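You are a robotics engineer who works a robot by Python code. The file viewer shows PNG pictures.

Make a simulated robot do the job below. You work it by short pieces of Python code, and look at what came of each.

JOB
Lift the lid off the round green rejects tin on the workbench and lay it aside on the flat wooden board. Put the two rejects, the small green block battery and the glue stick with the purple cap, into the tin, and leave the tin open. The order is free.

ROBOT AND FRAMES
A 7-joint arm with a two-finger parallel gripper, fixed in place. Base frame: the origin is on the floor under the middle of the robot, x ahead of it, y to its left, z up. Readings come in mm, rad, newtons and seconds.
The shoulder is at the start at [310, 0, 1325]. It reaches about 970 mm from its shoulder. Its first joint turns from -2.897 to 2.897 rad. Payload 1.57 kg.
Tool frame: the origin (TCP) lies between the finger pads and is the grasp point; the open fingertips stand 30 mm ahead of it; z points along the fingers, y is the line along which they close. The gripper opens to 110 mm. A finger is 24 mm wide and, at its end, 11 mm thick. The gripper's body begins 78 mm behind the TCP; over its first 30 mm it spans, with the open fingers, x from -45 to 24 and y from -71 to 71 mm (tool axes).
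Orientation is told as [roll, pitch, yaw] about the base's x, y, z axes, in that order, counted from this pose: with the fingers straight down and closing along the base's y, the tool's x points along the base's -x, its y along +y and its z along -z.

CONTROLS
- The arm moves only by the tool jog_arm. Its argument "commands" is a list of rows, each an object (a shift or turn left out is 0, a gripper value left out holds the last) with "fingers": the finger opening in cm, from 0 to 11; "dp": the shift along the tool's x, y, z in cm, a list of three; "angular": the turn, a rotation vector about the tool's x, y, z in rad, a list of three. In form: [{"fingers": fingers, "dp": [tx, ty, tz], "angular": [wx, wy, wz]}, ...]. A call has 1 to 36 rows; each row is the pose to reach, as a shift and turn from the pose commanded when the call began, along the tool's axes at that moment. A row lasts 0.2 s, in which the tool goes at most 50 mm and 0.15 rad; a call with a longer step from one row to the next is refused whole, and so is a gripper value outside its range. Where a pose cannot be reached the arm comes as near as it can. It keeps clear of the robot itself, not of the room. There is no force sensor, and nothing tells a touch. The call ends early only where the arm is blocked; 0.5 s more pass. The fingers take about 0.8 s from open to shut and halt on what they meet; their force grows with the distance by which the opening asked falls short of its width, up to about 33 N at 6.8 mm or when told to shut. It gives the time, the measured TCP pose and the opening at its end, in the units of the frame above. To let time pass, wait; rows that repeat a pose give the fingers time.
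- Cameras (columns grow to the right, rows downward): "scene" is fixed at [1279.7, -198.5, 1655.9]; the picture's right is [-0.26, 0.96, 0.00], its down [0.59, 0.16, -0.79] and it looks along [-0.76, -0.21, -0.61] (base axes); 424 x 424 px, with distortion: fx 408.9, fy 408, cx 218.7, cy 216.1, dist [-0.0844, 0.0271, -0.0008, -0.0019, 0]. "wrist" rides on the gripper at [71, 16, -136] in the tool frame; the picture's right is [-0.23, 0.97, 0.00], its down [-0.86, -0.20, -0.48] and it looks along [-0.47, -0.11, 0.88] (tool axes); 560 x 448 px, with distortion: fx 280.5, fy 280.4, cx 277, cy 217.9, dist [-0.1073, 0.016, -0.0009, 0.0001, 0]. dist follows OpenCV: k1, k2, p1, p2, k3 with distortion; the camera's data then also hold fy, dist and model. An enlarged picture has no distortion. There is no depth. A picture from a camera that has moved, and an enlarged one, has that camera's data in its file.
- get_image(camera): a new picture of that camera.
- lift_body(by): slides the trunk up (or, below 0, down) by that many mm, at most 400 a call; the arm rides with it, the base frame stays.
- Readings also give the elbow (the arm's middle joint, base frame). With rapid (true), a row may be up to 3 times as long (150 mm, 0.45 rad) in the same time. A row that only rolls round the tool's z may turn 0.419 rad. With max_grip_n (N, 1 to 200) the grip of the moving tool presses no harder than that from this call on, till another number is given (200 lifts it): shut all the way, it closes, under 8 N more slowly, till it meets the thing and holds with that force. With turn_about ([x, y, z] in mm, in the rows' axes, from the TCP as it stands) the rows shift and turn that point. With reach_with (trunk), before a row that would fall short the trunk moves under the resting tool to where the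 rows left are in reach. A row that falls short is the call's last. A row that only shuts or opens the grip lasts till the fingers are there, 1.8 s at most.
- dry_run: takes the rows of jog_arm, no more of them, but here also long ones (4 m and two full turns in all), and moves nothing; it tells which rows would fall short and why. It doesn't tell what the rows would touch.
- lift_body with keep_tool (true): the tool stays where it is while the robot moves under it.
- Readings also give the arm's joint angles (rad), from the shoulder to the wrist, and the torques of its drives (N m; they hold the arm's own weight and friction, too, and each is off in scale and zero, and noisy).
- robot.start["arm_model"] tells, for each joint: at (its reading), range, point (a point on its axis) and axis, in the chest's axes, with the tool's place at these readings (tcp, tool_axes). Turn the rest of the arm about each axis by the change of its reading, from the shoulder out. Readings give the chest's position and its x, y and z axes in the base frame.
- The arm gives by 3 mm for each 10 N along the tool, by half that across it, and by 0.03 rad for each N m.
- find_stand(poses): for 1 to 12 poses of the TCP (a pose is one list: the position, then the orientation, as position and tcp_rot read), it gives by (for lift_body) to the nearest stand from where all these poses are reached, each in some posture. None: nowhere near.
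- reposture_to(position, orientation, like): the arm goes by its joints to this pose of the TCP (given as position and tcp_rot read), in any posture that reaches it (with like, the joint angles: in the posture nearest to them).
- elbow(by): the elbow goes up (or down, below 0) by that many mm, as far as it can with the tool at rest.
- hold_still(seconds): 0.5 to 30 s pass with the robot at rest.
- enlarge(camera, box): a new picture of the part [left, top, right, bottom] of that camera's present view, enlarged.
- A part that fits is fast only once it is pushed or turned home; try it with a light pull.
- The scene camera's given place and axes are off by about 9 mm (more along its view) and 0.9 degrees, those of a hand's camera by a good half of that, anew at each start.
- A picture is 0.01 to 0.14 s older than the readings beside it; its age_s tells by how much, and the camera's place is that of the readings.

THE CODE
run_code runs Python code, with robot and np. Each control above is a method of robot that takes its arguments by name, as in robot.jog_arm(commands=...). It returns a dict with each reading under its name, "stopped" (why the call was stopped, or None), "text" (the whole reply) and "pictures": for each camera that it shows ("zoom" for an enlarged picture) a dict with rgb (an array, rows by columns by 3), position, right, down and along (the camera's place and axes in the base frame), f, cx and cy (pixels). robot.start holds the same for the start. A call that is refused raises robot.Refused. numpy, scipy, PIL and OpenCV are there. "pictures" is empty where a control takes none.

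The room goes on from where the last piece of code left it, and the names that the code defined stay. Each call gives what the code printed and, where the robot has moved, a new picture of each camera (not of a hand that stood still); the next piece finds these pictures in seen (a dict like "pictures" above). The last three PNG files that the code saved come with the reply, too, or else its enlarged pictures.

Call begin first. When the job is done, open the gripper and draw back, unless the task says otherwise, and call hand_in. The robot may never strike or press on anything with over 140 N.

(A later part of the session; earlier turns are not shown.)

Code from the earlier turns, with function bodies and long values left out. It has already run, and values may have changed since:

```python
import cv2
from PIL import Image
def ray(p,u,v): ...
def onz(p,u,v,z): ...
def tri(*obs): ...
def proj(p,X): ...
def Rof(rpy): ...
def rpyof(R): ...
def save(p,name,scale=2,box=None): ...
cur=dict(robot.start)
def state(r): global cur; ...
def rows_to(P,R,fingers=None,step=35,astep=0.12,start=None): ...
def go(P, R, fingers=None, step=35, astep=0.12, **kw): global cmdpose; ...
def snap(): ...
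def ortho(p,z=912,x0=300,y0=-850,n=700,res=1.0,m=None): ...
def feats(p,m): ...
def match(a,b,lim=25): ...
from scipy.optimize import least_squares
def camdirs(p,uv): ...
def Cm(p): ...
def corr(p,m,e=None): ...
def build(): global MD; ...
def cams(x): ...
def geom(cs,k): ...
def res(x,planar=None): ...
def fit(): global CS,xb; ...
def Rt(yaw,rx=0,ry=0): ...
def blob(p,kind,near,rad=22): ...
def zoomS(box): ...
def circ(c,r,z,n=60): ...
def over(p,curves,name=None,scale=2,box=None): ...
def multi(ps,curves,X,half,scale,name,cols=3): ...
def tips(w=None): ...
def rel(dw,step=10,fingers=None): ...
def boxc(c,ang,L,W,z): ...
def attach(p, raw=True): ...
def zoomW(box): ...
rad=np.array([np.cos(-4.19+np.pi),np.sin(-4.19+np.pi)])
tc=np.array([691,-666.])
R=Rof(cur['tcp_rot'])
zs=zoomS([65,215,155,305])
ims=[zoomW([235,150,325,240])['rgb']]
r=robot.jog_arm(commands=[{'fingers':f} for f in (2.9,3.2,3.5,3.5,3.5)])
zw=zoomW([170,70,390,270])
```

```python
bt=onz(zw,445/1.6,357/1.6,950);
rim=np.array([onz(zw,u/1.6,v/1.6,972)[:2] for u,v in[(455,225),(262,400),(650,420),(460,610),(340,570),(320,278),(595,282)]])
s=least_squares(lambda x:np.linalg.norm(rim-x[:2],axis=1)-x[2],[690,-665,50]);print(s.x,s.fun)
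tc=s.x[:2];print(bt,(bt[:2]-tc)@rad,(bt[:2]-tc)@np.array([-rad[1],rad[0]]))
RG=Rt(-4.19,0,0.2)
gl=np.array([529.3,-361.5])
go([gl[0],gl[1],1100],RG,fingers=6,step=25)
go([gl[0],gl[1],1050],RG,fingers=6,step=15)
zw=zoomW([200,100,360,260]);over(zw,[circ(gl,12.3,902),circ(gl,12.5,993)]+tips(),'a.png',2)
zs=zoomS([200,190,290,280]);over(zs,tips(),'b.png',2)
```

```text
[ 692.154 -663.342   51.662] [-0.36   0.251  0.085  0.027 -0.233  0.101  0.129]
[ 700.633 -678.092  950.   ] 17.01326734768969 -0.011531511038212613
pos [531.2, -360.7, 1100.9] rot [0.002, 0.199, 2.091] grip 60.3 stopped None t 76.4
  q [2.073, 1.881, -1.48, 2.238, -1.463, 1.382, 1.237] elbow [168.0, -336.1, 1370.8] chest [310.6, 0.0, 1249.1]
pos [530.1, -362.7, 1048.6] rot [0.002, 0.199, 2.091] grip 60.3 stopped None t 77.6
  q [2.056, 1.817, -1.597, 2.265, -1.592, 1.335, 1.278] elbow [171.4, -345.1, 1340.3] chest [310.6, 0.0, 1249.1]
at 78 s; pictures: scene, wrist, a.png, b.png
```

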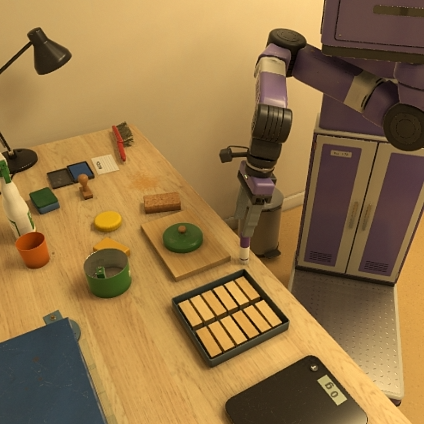

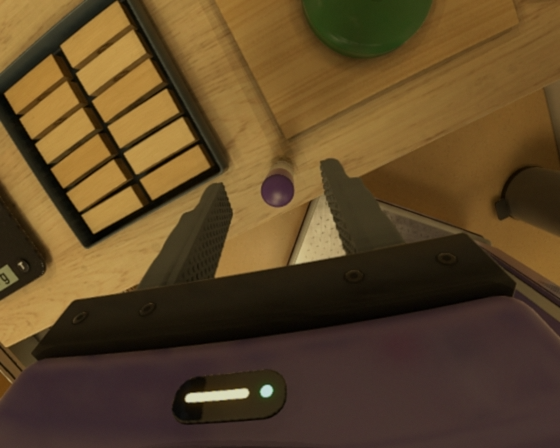

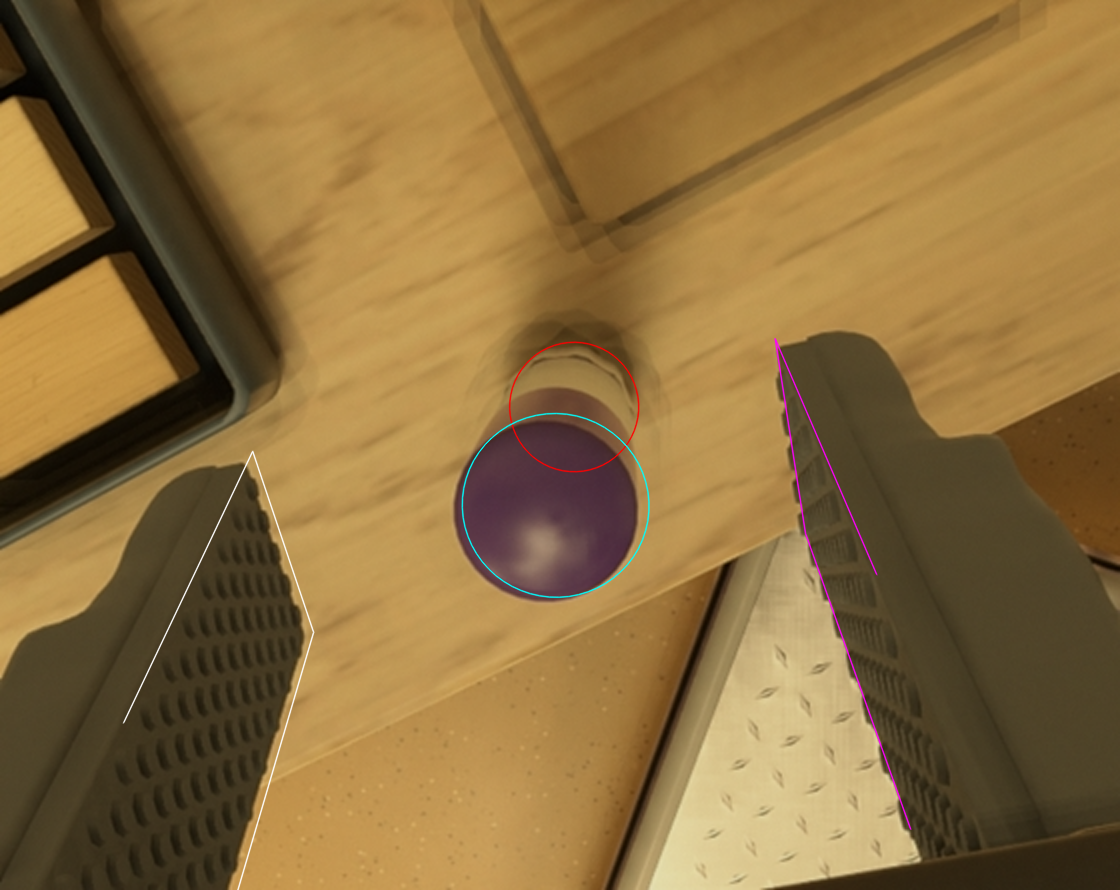

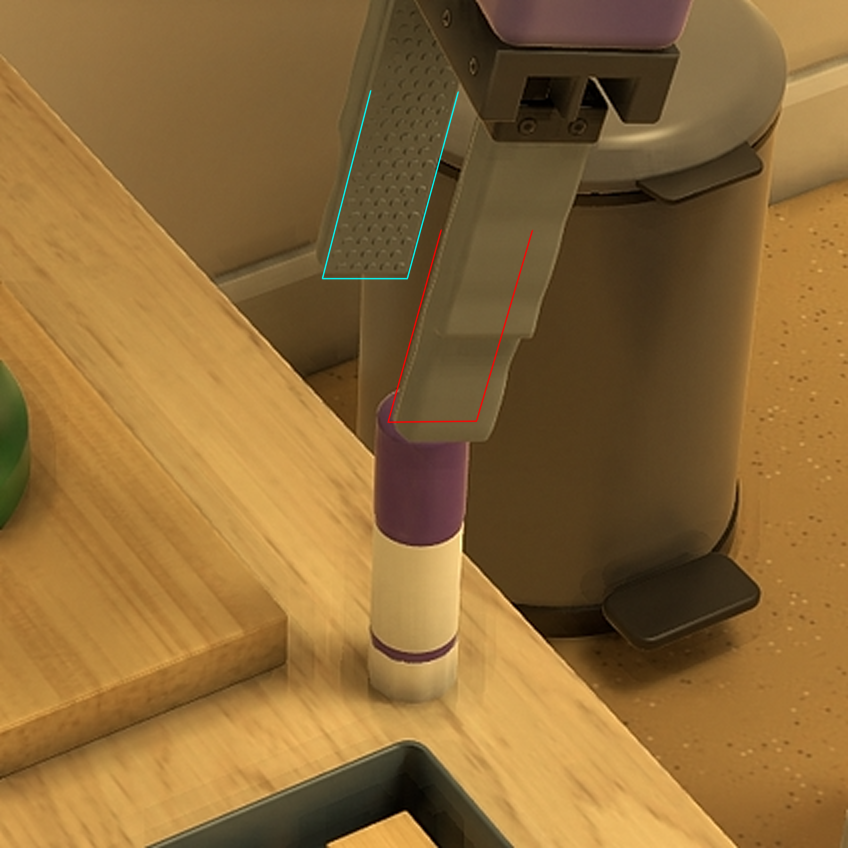

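```python
g=onz(zw,546/2,511/2,993);R=Rof(cur['tcp_rot'])
Pq=np.array([g[0],g[1],962.])-R[:,2]*3
d=Pq-np.array(cur['position']);print(g,d)
rel([d[0],d[1],-15],8,fingers=4.6)
rel([0,0,d[2]+15],10)
zw=zoomW([200,120,360,280]);over(zw,[circ(g,12.3,902),circ(g,12.5,993)]+tips(),'a.png',2)
zs=zoomS([200,200,290,290]);over(zs,tips(),'b.png',2)
```

```text
[ 530.169 -360.517  993.   ] [ -0.221   2.701 -83.659]
pos [530.4, -359.7, 1033.8] rot [0.002, 0.198, 2.094] grip 46.3 stopped None t 78.5
  q [2.047, 1.798, -1.63, 2.272, -1.63, 1.323, 1.297] elbow [173.3, -348.6, 1334.4] chest [310.6, 0.0, 1249.1]
pos [529.7, -360.5, 966.5] rot [0.002, 0.198, 2.094] grip 46.3 stopped None t 80.3
  q [2.019, 1.698, -1.785, 2.267, -1.81, 1.276, 1.34] elbow [179.2, -358.5, 1288.3] chest [310.6, 0.0, 1249.1]
at 80 s; pictures: scene, wrist, a.png, b.png
```

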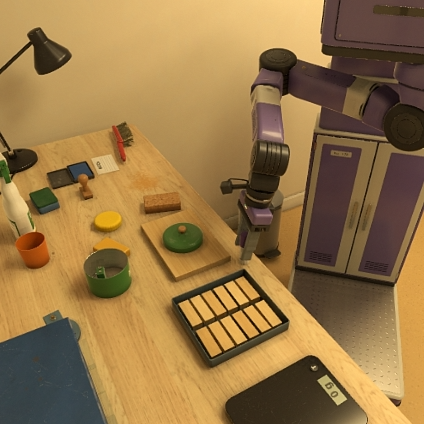

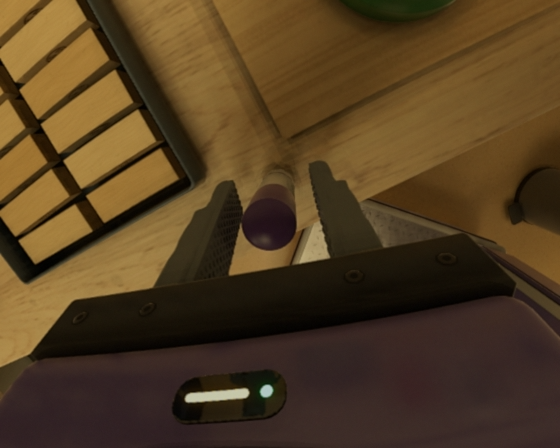

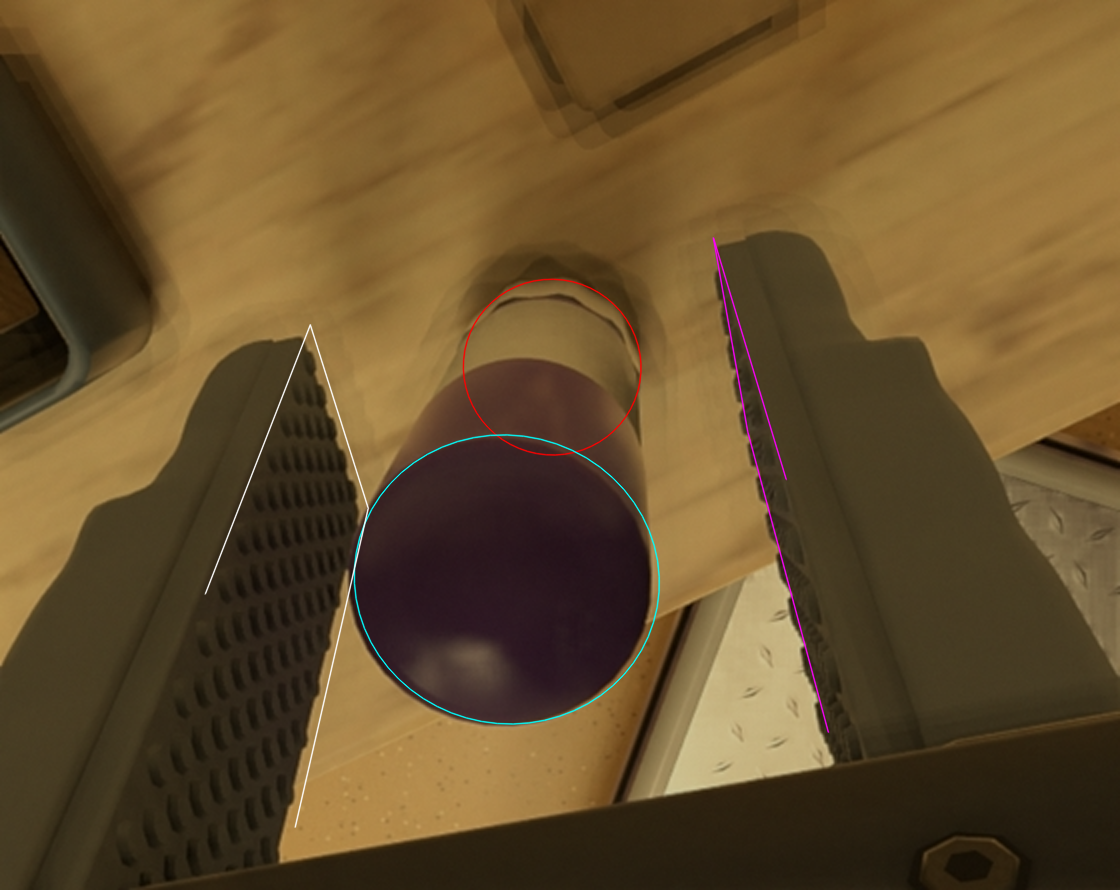

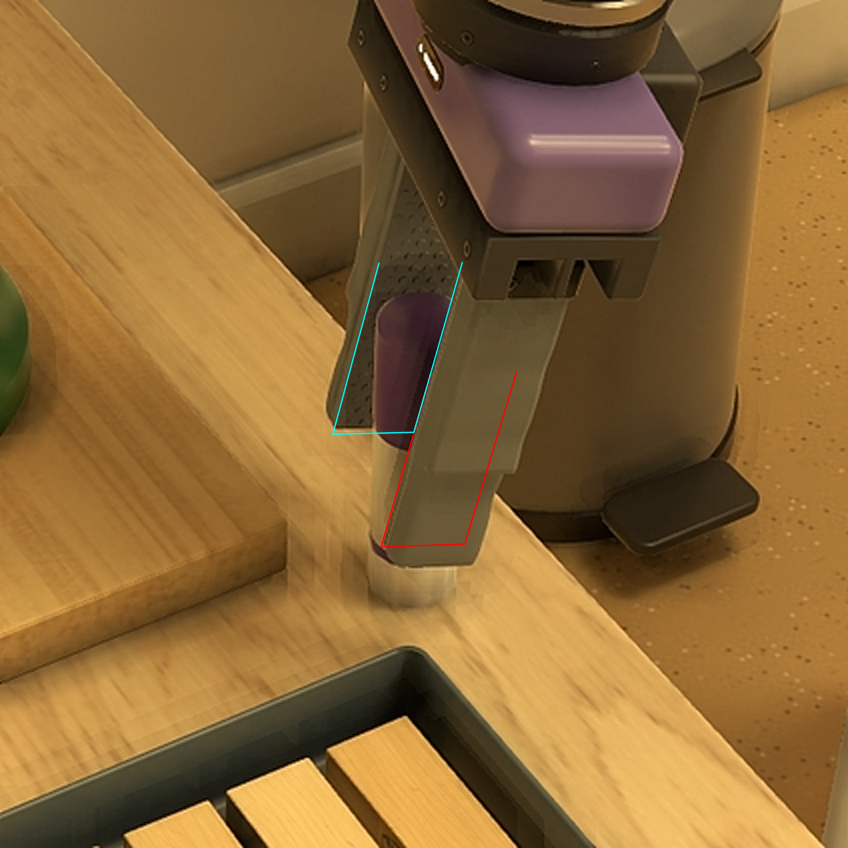

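```python
r=robot.jog_arm(commands=[{'fingers':f} for f in (4.0,3.5,3.1,3.1)]);state(r)
r=robot.jog_arm(commands=[{'fingers':0}],max_grip_n=16);state(r)
r=robot.hold_still(seconds=0.5);state(r)
Pqg=np.array(cur['position']);Rqg=Rof(cur['tcp_rot'])
zq=zoomW([200,120,360,280]);save(zq,'a.png',1.4)
rel([0,0,24],6)
save(zoomW([200,120,360,280]),'b.png',1.4)
zs=zoomS([200,200,290,290]);save(zs,'c.png',2)
```

```text
pos [529.8, -360.1, 966.9] rot [0.004, 0.205, 2.093] grip 31.2 stopped None t 81.7
  q [2.019, 1.698, -1.787, 2.272, -1.819, 1.276, 1.349] elbow [176.9, -360.0, 1288.4] chest [310.6, 0.0, 1249.1]
pos [529.9, -360.3, 966.7] rot [0.004, 0.2, 2.092] grip 23.7 stopped None t 82.7
  q [2.019, 1.698, -1.787, 2.271, -1.815, 1.276, 1.346] elbow [176.9, -360.0, 1288.4] chest [310.6, 0.0, 1249.1]
pos [530.0, -360.3, 966.7] rot [0.004, 0.202, 2.092] grip 23.6 stopped None t 83.2
  q [2.019, 1.698, -1.787, 2.271, -1.815, 1.276, 1.347] elbow [176.9, -360.0, 1288.4] chest [310.6, 0.0, 1249.1]
pos [529.9, -360.4, 990.8] rot [0.004, 0.2, 2.092] grip 23.8 stopped None t 84.6
  q [2.032, 1.735, -1.731, 2.278, -1.752, 1.292, 1.332] elbow [174.8, -357.6, 1305.3] chest [310.6, 0.0, 1249.1]
at 85 s; pictures: scene, wrist, a.png, b.png, c.png
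```

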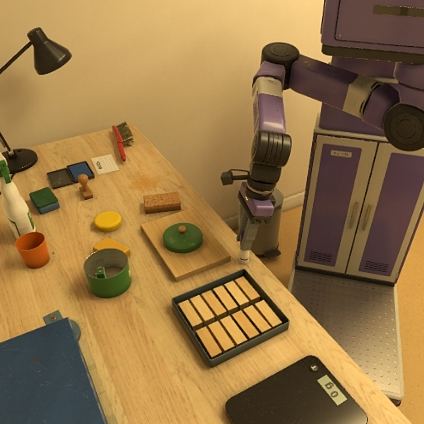

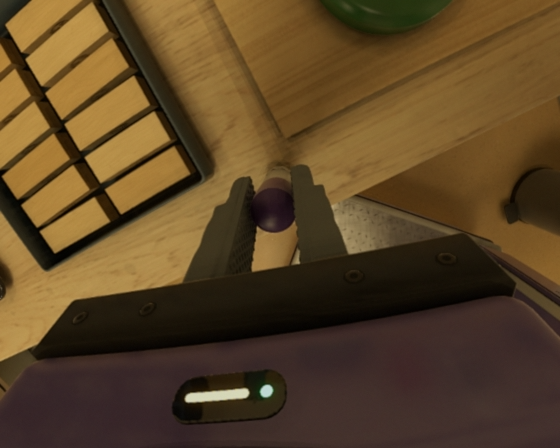

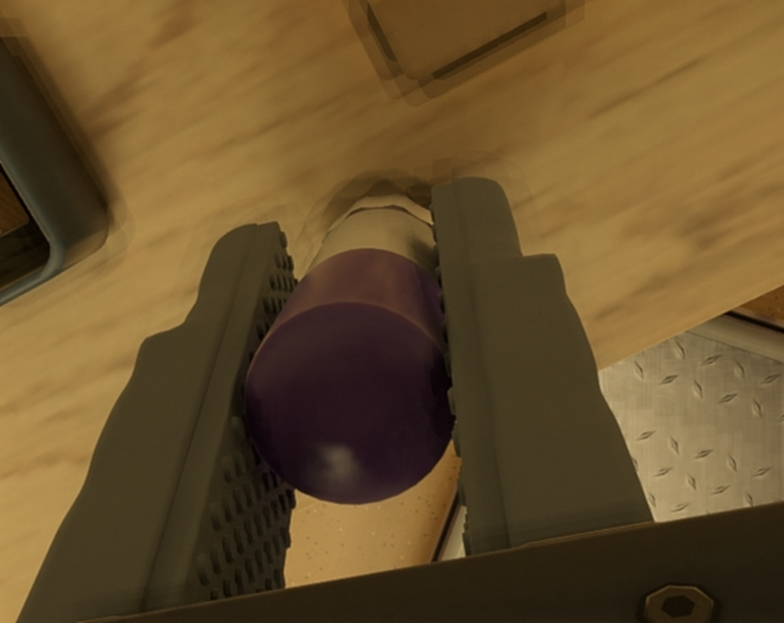

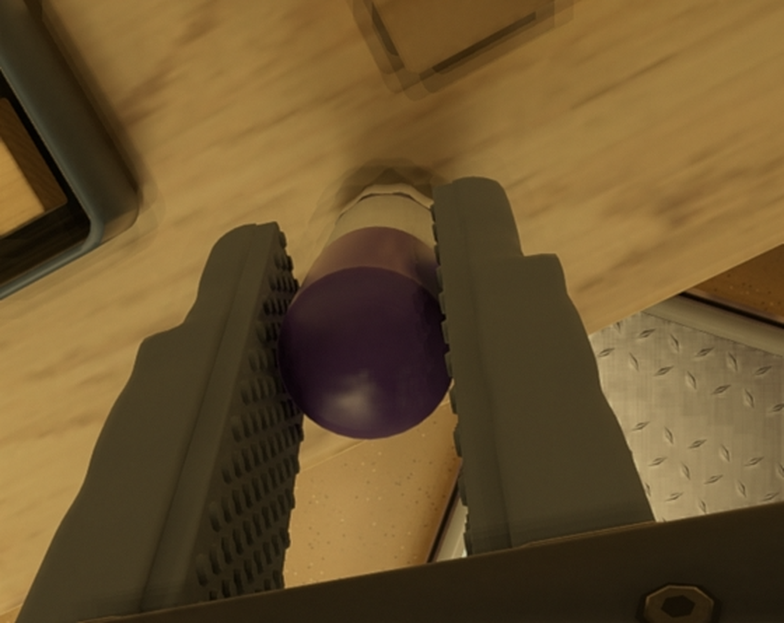

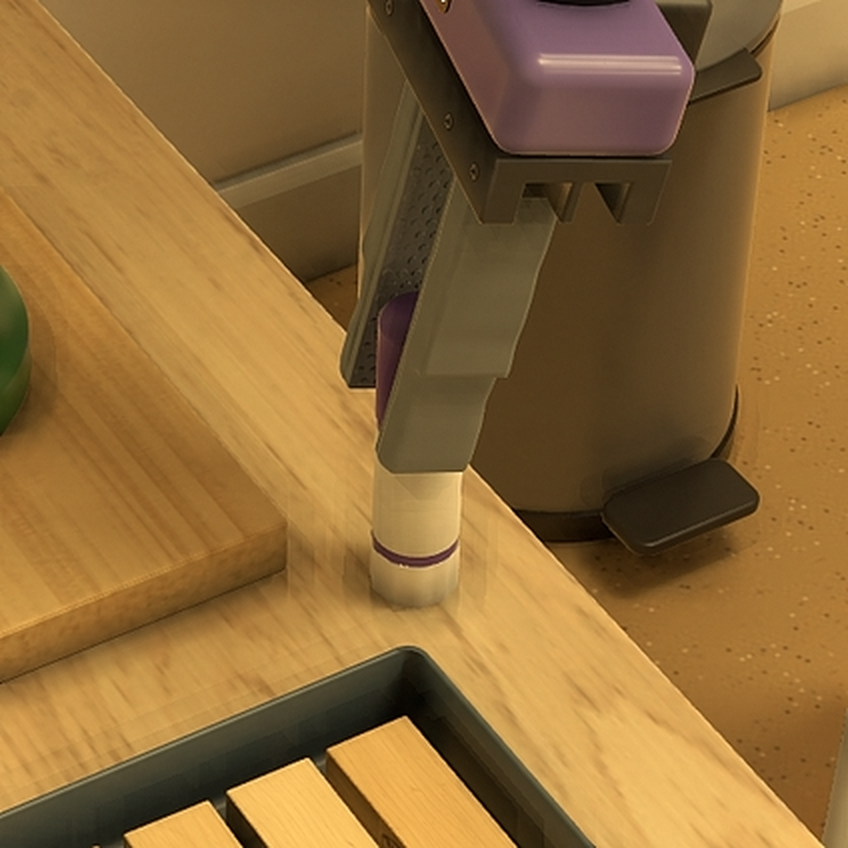

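```python
print(cur['text'])
r=robot.hold_still(seconds=0.5);state(r);print(r['joint torques'])
save(zoomS([225,225,270,270]),'a.png',2)
r=robot.jog_arm(commands=[{'fingers':f} for f in (2.7,3.0,3.5,4,4,4)]);state(r);print(r['joint torques'])
save(zoomS([225,225,270,270]),'b.png',2)
save(zoomW([200,120,360,280]),'c.png',1.4)
```

```text
clock: 84.6
position: [529.9, -360.4, 990.8]
tcp_rot: [0.004, 0.2, 2.092]
grip_width: 23.8
joint angles: [2.032, 1.735, -1.731, 2.278, -1.752, 1.292, 1.332]
joint torques: [-1.89, 14.81, 8.06, 0.05, -0.39, -0.1, 0.13]
elbow: [174.8, -357.6, 1305.3]
joints allow a turn about the tool's z of: [1.745, -3.491]
trunk travel left (down, up): [-425.0, 185.0]
chest position: [310.6, 0.0, 1249.1]
chest axes: [[1.0, 0.0, -0.0002], [0.0, 1.0, 0.0007], [0.0002, -0.0007, 1.0]]
pos [529.9, -360.4, 990.8] rot [0.004, 0.2, 2.092] grip 24.0 stopped None t 85.1
  q [2.032, 1.735, -1.733, 2.278, -1.752, 1.292, 1.332] elbow [174.8, -357.6, 1305.3] chest [310.6, 0.0, 1249.1]
[-1.38, 14.54, 8.12, 0.16, -0.38, -0.19, 0.11]
pos [530.0, -360.0, 990.4] rot [-0.001, 0.202, 2.091] grip 39.9 stopped None t 86.5
  q [2.033, 1.733, -1.731, 2.279, -1.752, 1.288, 1.33] elbow [175.2, -354.0, 1303.1] chest [310.6, 0.0, 1249.1]
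[-1.48, 15.04, 8.35, 0.07, -0.38, -0.15, 0.09]
at 87 s; pictures: scene, wrist, a.png, b.png, c.png
```

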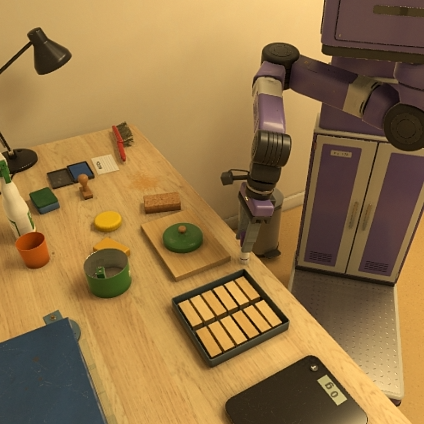

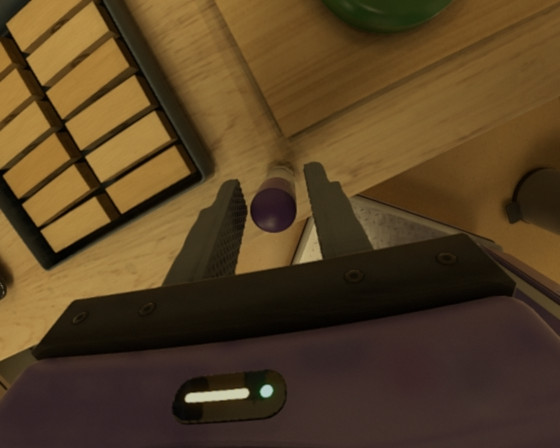

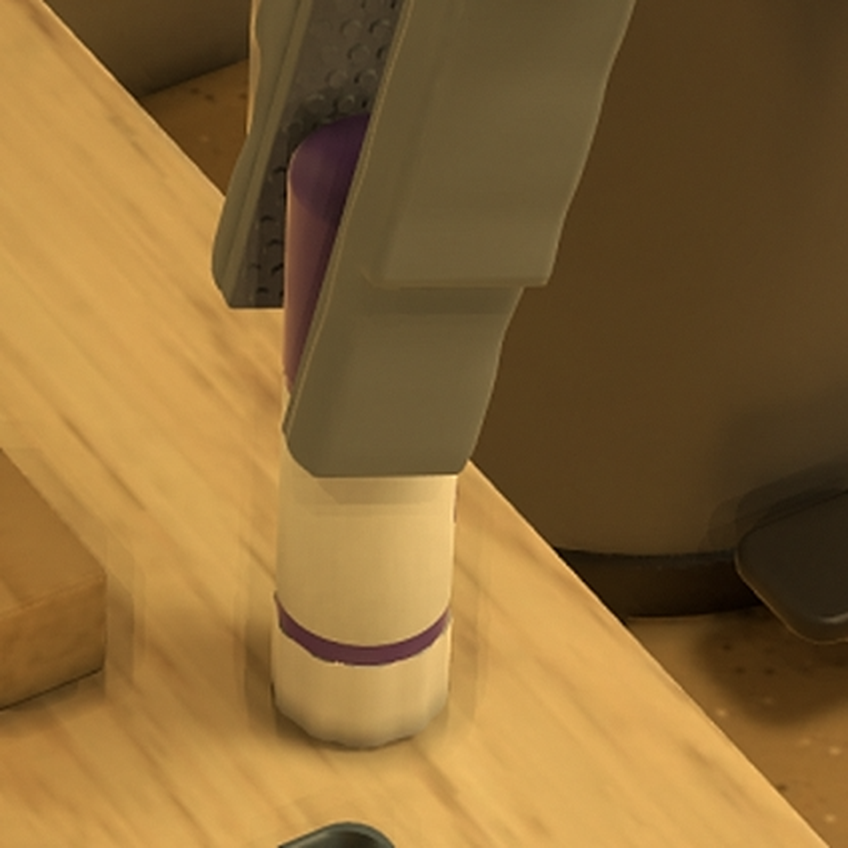

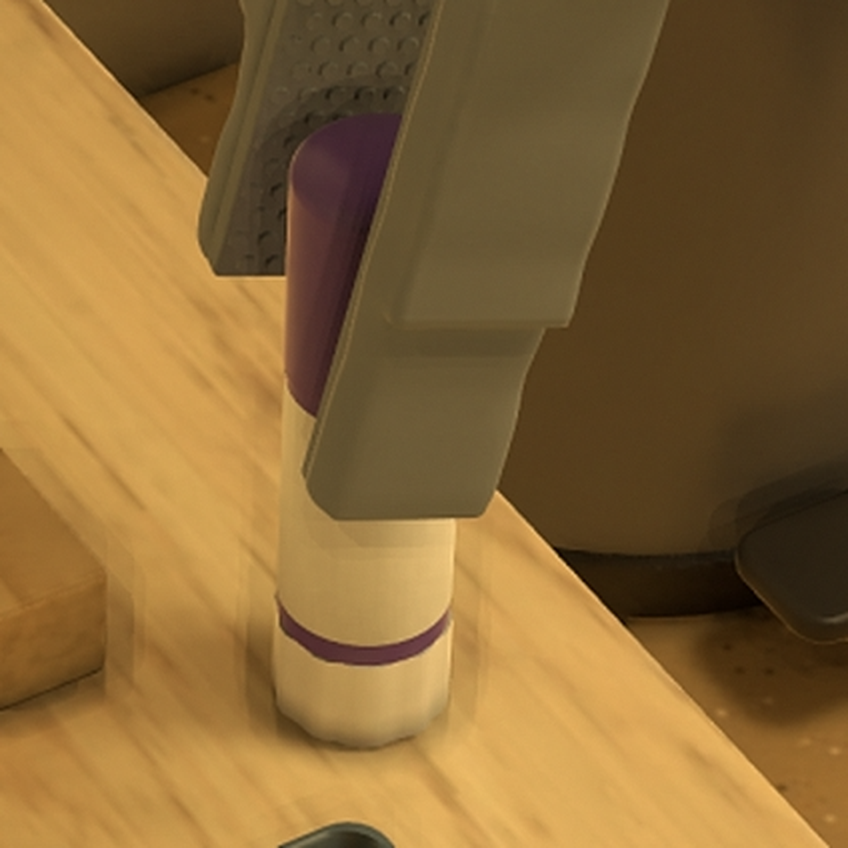

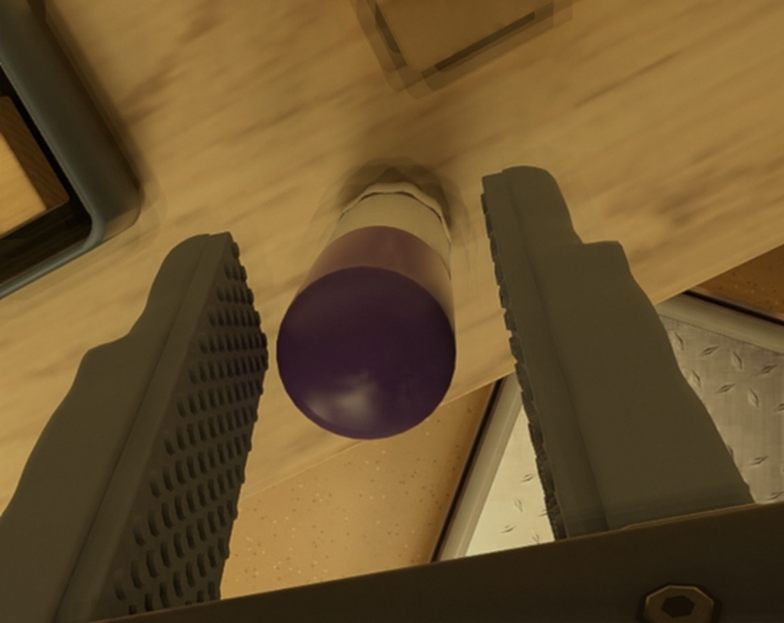

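```python
rel([0,0,-26],7)
r=robot.jog_arm(commands=[{'fingers':f} for f in (3.5,3.0,2.6,2.2,1.8,1.8,1.8,1.8)],max_grip_n=200);state(r)
r=robot.hold_still(seconds=0.5);state(r)
Pqg=np.array(cur['position']);Rqg=Rof(cur['tcp_rot'])
ims=[zoomW([200,120,360,280])['rgb']];ims2=[zoomS([225,225,270,270])['rgb']]
r=rel([0,0,10],4);print(r['joint torques'])
ims+=[zoomW([200,120,360,280])['rgb']];ims2+=[zoomS([225,225,270,270])['rgb']]
Image.fromarray(np.hstack(ims)).save('a.png');Image.fromarray(np.hstack(ims2)).save('b.png')
```

```text
pos [530.3, -360.2, 962.4] rot [-0.001, 0.202, 2.091] grip 39.9 stopped None t 87.7
  q [2.019, 1.691, -1.792, 2.267, -1.824, 1.271, 1.344] elbow [178.5, -357.9, 1289.4] chest [310.6, 0.0, 1249.1]
pos [530.9, -358.3, 962.5] rot [-0.003, 0.197, 2.089] grip 23.8 stopped None t 89.7
  q [2.019, 1.689, -1.792, 2.267, -1.82, 1.272, 1.346] elbow [179.7, -356.2, 1286.5] chest [310.6, 0.0, 1249.1]
pos [530.9, -358.3, 962.5] rot [-0.003, 0.197, 2.089] grip 23.8 stopped None t 90.2
  q [2.019, 1.689, -1.792, 2.267, -1.82, 1.272, 1.346] elbow [179.7, -356.2, 1286.5] chest [310.6, 0.0, 1249.1]
pos [530.4, -359.4, 974.1] rot [-0.003, 0.199, 2.089] grip 23.8 stopped None t 91.1
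  q [2.025, 1.707, -1.768, 2.272, -1.792, 1.278, 1.339] elbow [177.3, -358.1, 1293.0] chest [310.6, 0.0, 1249.1]
[-1.86, 15.01, 8.43, 0.1, -0.33, -0.09, 0.05]
at 91 s; pictures: scene, wrist, a.png, b.png
```

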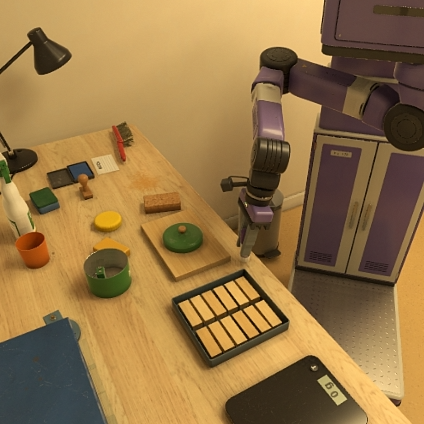

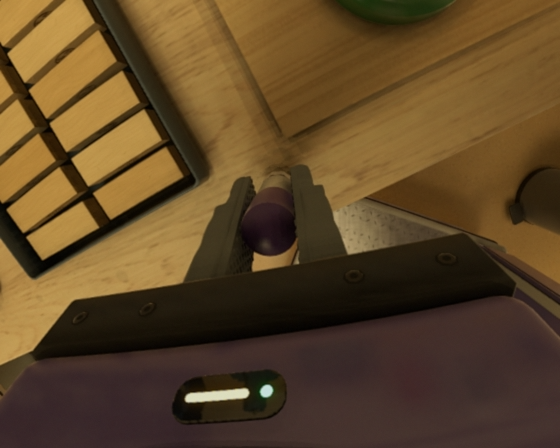

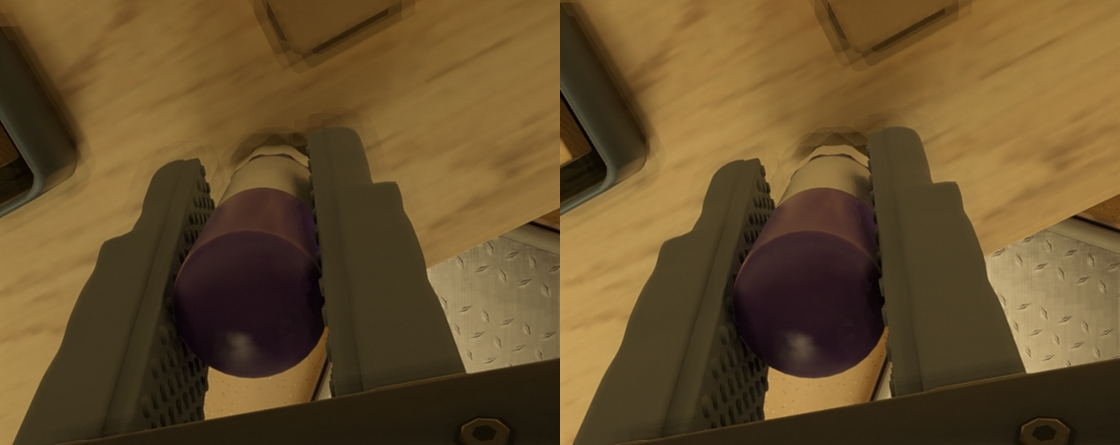

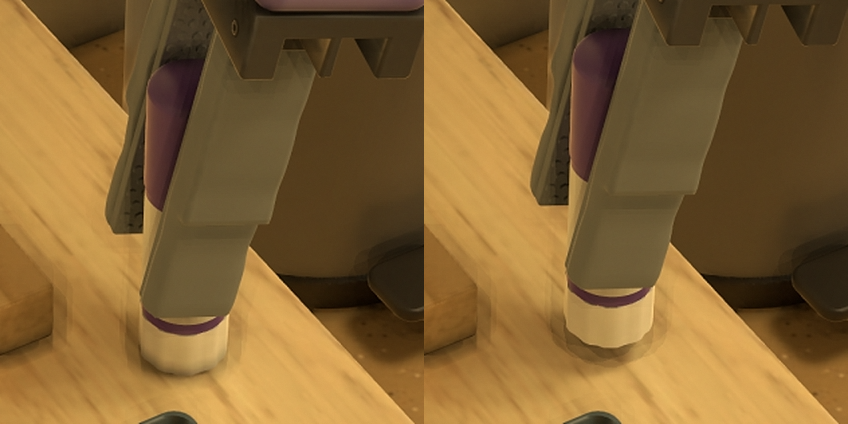

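```python
r=robot.hold_still(seconds=2);state(r)
z1=zoomW([200,120,360,280])['rgb']
def capinfo(im):
    im=im.astype(float);m=((im[...,2]>im[...,1]*1.05)&(im[...,0]>im[...,1]*1.2)).astype(np.uint8);m[:150]=0
    n,l,st,c=cv2.connectedComponentsWithStats(m);k=1+np.argmax(st[1:,4]);return c[k],st[k]
print(capinfo(ims[0]),capinfo(ims[1]),capinfo(z1))
if np.linalg.norm(capinfo(z1)[0]-capinfo(ims[1])[0])<4:
    rel([10,-15,95],12)
    z2=zoomW([200,120,360,280])['rgb'];print(capinfo(z2))
```

```text
pos [530.2, -359.5, 973.8] rot [-0.003, 0.197, 2.089] grip 23.8 stopped None t 93.1
  q [2.025, 1.707, -1.77, 2.272, -1.792, 1.278, 1.339] elbow [177.3, -358.1, 1293.0] chest [310.6, 0.0, 1249.1]
(array([253.087, 309.283]), array([  173,   247,   151,   122, 12116], dtype=int32)) (array([252.69 , 309.264]), array([  173,   245,   150,   123, 12037], dtype=int32)) (array([252.434, 309.243]), array([  173,   250,   149,   118, 11980], dtype=int32))
pos [539.0, -373.6, 1067.9] rot [-0.003, 0.197, 2.089] grip 23.8 stopped None t 95.4
  q [2.04, 1.838, -1.562, 2.208, -1.538, 1.349, 1.236] elbow [176.2, -343.5, 1349.4] chest [310.6, 0.0, 1249.1]
(array([255.109, 306.537]), array([  173,   233,   150,   142, 12096], dtype=int32))
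at 95 s; pictures: scene, wrist, 186_zoom.png, 188_zoom.png
```

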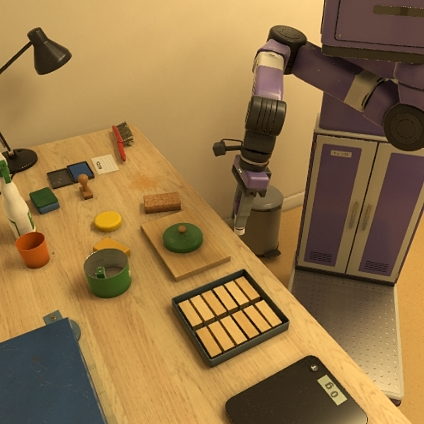

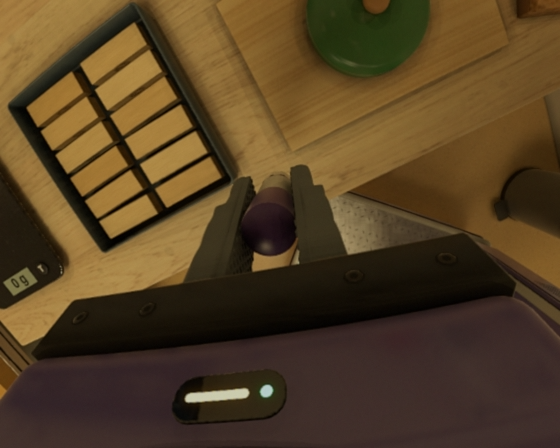

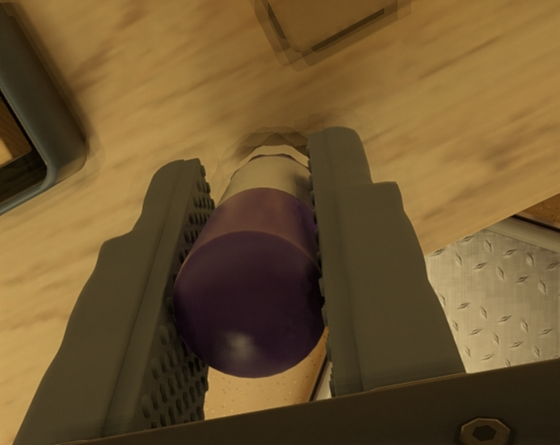

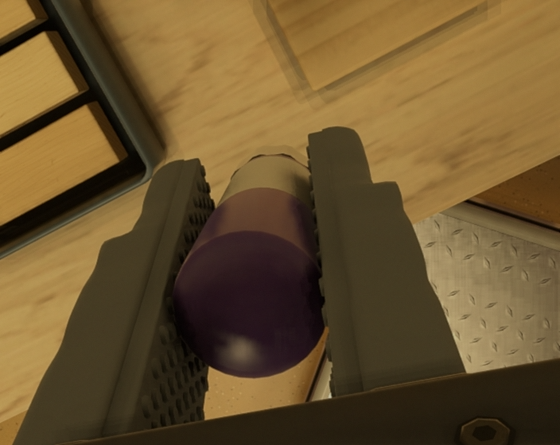

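```python
T=tc-rad*17
go([T[0],T[1],1068],RG,step=20)
go([T[0],T[1],1048],RG,step=10)
zw=zoomW([170,70,390,270])
P=np.array(cur['position'])
over(zw,[circ(tc,51.5,972),circ(tc,50,905),circ(P,12.3,905),boxc(bt,-4.19+np.pi/2,26.5,17,950)],'a.png',2)
zs=zoomS([65,205,155,295]);over(zs,tips(),'b.png',2)
```

```text
pos [684.7, -647.4, 1069.8] rot [-0.001, 0.203, 2.102] grip 23.8 stopped None t 99.7
  q [1.384, 1.696, -1.663, 0.721, -1.494, 1.415, 0.379] elbow [418.8, -366.8, 1292.6] chest [310.9, -0.4, 1249.1]
pos [685.4, -648.0, 1048.3] rot [0.001, 0.203, 2.093] grip 23.8 stopped None t 100.7
  q [1.386, 1.665, -1.676, 0.728, -1.506, 1.386, 0.393] elbow [417.5, -368.1, 1282.6] chest [310.9, -0.5, 1249.0]
at 101 s; pictures: scene, wrist, a.png, b.png
```

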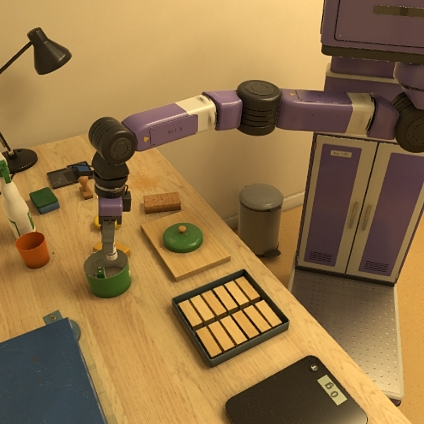

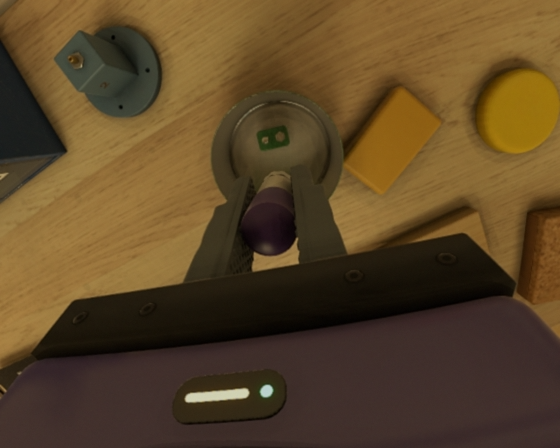

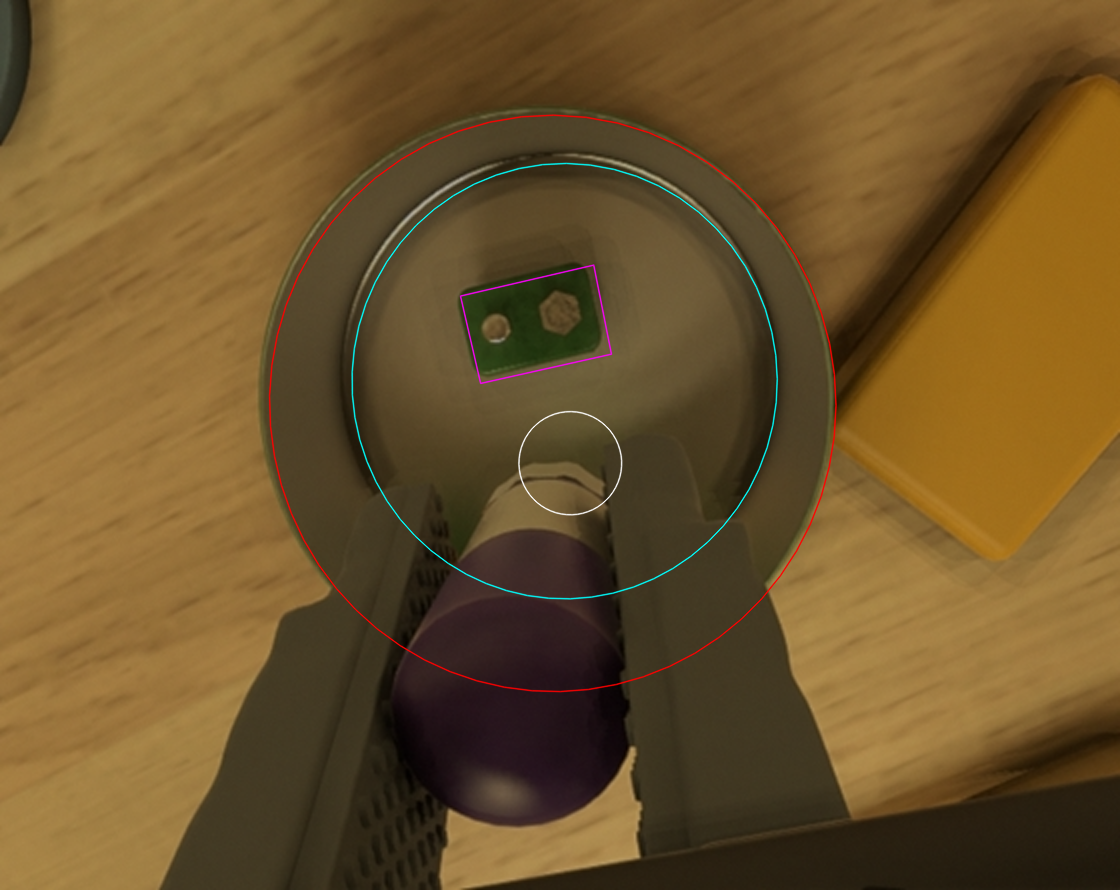

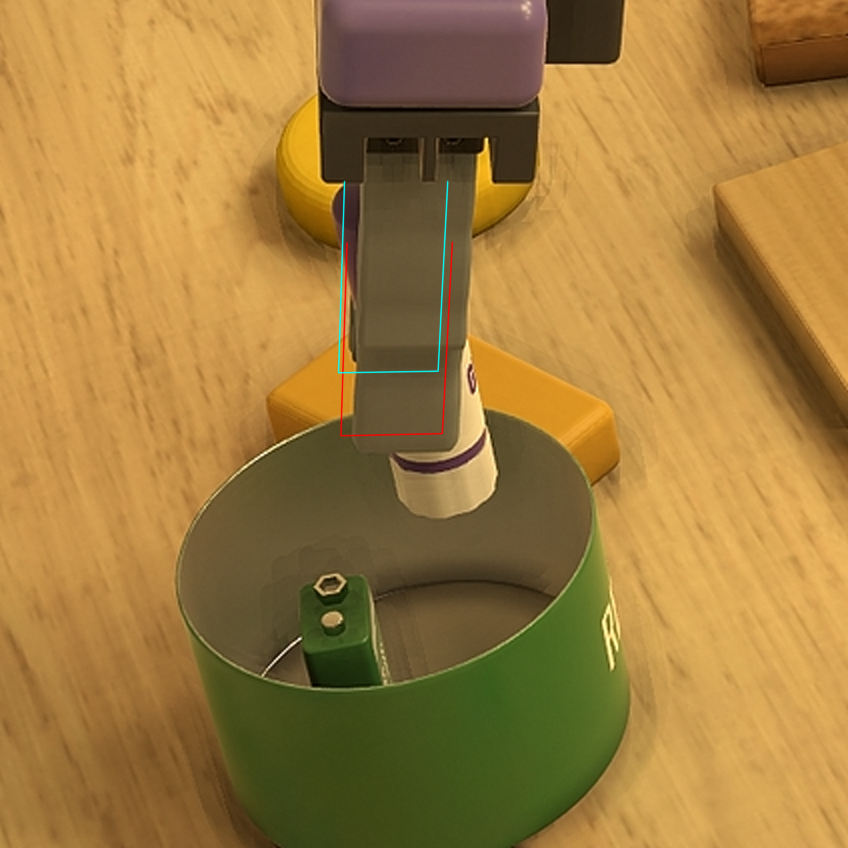

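```python
rel([rad[0]*1.2,rad[1]*1.2,-40],10)
r=rel([0,0,975-cur['position'][2]],7);print(r['joint torques'])
zw=zoomW([170,70,390,270]);save(zw,'a.png',1.6)
zs=zoomS([65,215,155,305]);save(zs,'b.png',2)
```

```text
pos [685.0, -650.0, 1008.0] rot [0.001, 0.203, 2.093] grip 23.8 stopped None t 102.1
  q [1.384, 1.614, -1.695, 0.724, -1.527, 1.335, 0.394] elbow [419.0, -366.3, 1261.5] chest [310.9, -0.5, 1249.0]
pos [684.9, -649.8, 974.4] rot [0.001, 0.203, 2.093] grip 23.8 stopped None t 103.4
  q [1.382, 1.569, -1.712, 0.719, -1.545, 1.29, 0.396] elbow [418.3, -368.1, 1242.7] chest [311.0, -0.5, 1249.0]
[-0.75, 25.48, 6.11, -0.24, -0.32, -0.41, 0.12]
at 103 s; pictures: scene, wrist, a.png, b.png
```

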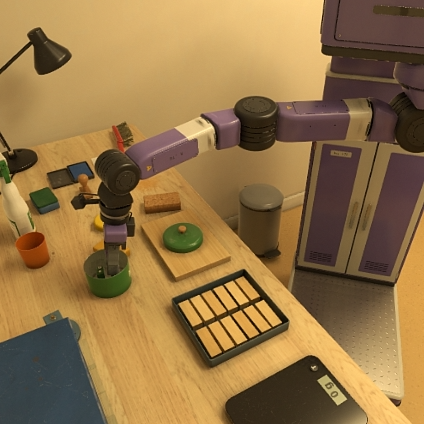

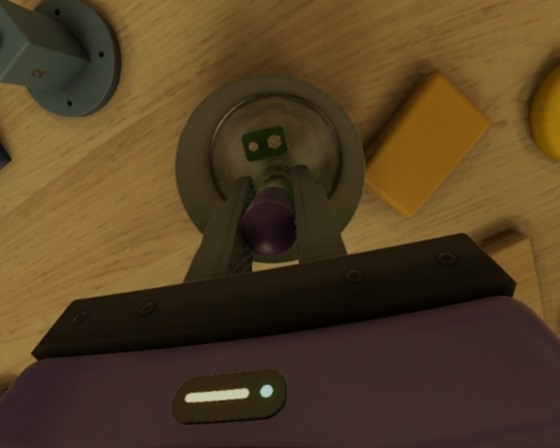

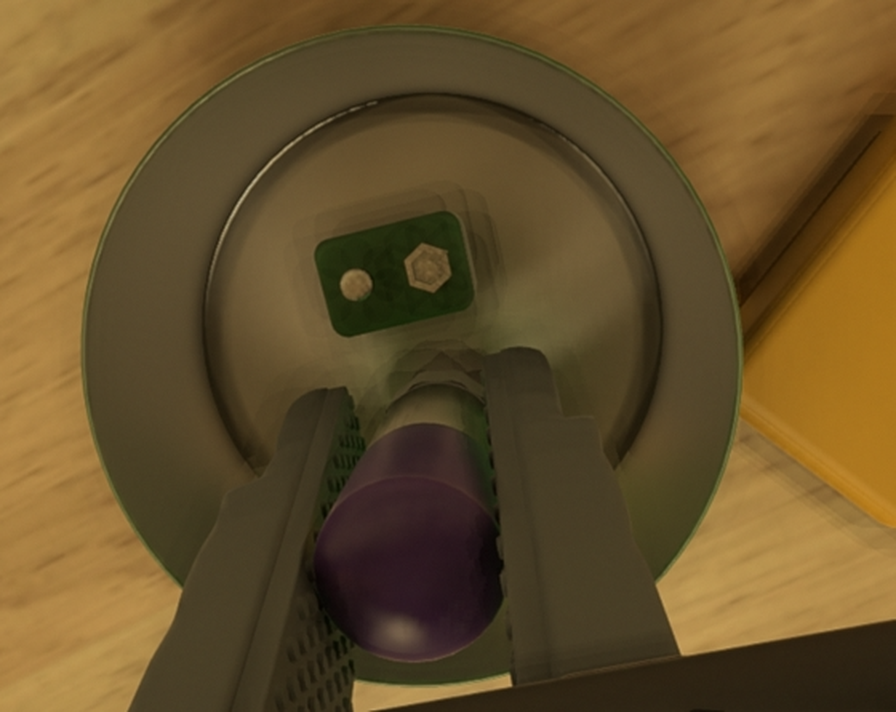

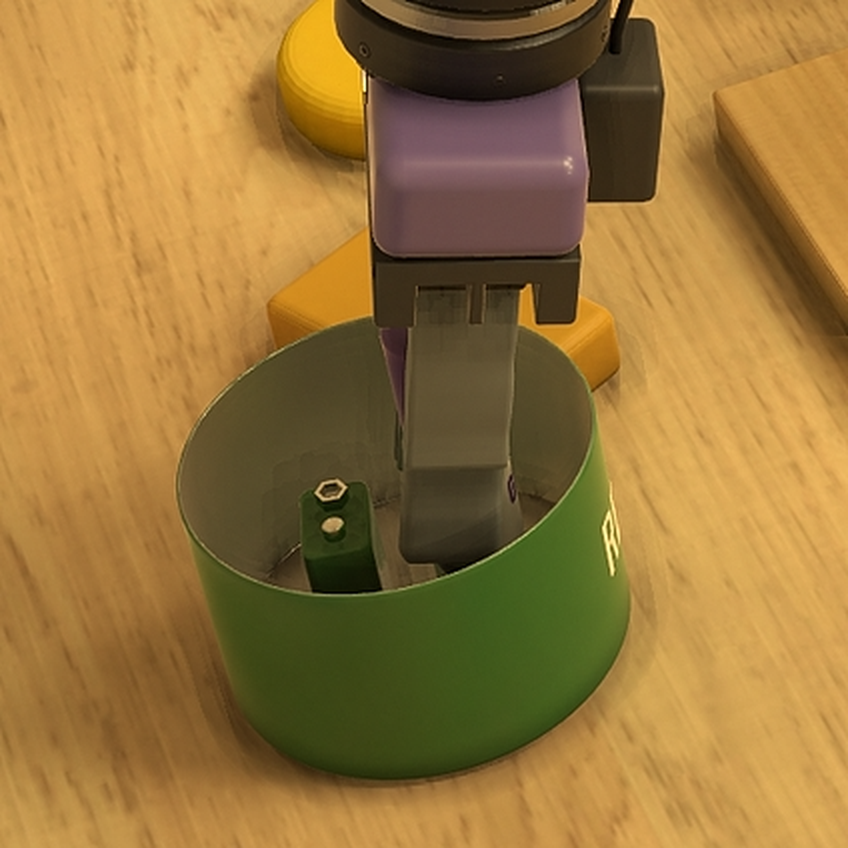

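```python
t0=cur['joint torques'][1]
for i in range(7):
    r=rel([0,0,-1.6],5);t=r['joint torques'][1];print('  tq',r['joint torques'])
    if t<t0-1.6: print('touch');break
save(zoomW([200,120,360,280]),'a.png',1.4)
```

```text
pos [684.6, -649.0, 973.0] rot [0.001, 0.203, 2.093] grip 23.8 stopped None t 103.9
  q [1.381, 1.566, -1.712, 0.716, -1.545, 1.288, 0.394] elbow [418.1, -369.2, 1237.9] chest [310.9, -0.5, 1249.0]
  tq [-1.13, 24.74, 6.15, -0.5, -0.3, -0.39, 0.13]
pos [685.7, -649.9, 970.8] rot [0.001, 0.203, 2.093] grip 23.8 stopped None t 104.4
  q [1.379, 1.564, -1.712, 0.712, -1.545, 1.286, 0.393] elbow [420.5, -365.3, 1240.0] chest [310.9, -0.5, 1249.0]
  tq [-1.88, 24.47, 5.83, -0.72, -0.28, -0.42, 0.04]
pos [684.6, -649.6, 970.4] rot [0.001, 0.203, 2.093] grip 23.8 stopped None t 105.0
  q [1.377, 1.56, -1.712, 0.709, -1.546, 1.285, 0.391] elbow [420.5, -369.2, 1238.8] chest [310.9, -0.4, 1249.0]
  tq [-1.49, 24.67, 5.89, -0.73, -0.31, -0.37, 0.16]
pos [684.3, -650.3, 969.5] rot [0.001, 0.203, 2.093] grip 23.8 stopped None t 105.5
  q [1.379, 1.559, -1.714, 0.71, -1.546, 1.283, 0.391] elbow [418.6, -366.4, 1238.6] chest [310.9, -0.5, 1249.0]
  tq [-0.72, 24.14, 5.91, -0.77, -0.3, -0.41, 0.04]
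pos [684.3, -651.1, 967.1] rot [0.001, 0.203, 2.093] grip 23.8 stopped None t 106.1
  q [1.377, 1.557, -1.714, 0.707, -1.546, 1.279, 0.389] elbow [420.1, -366.8, 1234.6] chest [310.9, -0.5, 1249.0]
  tq [-1.3, 24.56, 5.98, -0.37, -0.25, -0.43, 0.08]
pos [685.6, -650.2, 965.9] rot [0.001, 0.203, 2.093] grip 23.8 stopped None t 106.6
  q [1.375, 1.555, -1.714, 0.703, -1.546, 1.279, 0.387] elbow [418.4, -367.3, 1238.4] chest [310.9, -0.4, 1249.1]
  tq [-1.67, 23.53, 5.84, -0.67, -0.21, -0.39, 0.04]
touch
at 107 s; pictures: scene, wrist, a.png
```

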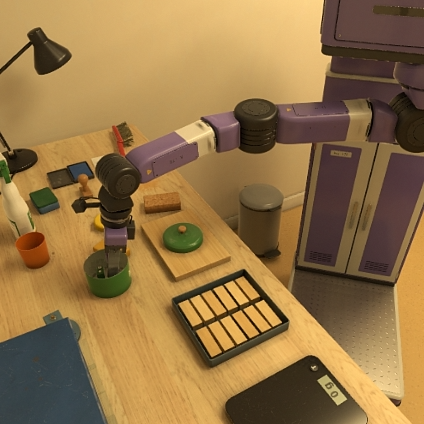

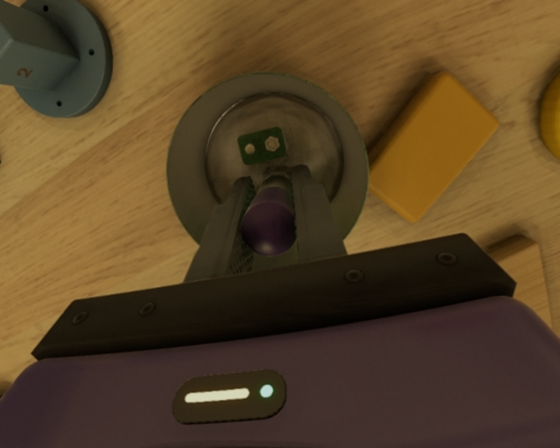

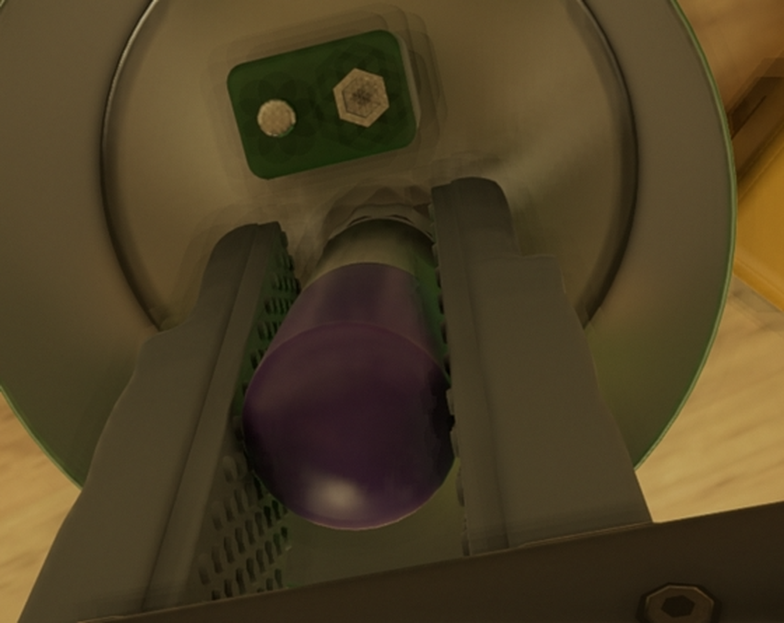

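```python
r=rel([0,0,-1.0],5);print(r['joint torques'])
r=robot.hold_still(seconds=0.5);state(r);print(r['joint torques'])
save(zoomW([200,120,360,280]),'a.png',1.4)
```

```text
pos [684.5, -649.4, 967.6] rot [0.001, 0.204, 2.093] grip 23.8 stopped None t 107.1
  q [1.381, 1.555, -1.716, 0.714, -1.55, 1.276, 0.394] elbow [417.7, -366.6, 1238.9] chest [310.8, -0.3, 1249.2]
[-1.2, 22.25, 5.32, -0.27, -0.01, -0.08, 0.07]
pos [684.5, -649.4, 967.6] rot [0.001, 0.204, 2.093] grip 23.8 stopped None t 107.6
  q [1.381, 1.555, -1.716, 0.714, -1.548, 1.278, 0.393] elbow [417.7, -366.6, 1238.9] chest [310.8, -0.3, 1249.1]
[-1.46, 21.91, 5.2, 0.01, -0.09, -0.02, 0.1]
at 108 s; pictures: scene, wrist, a.png
```

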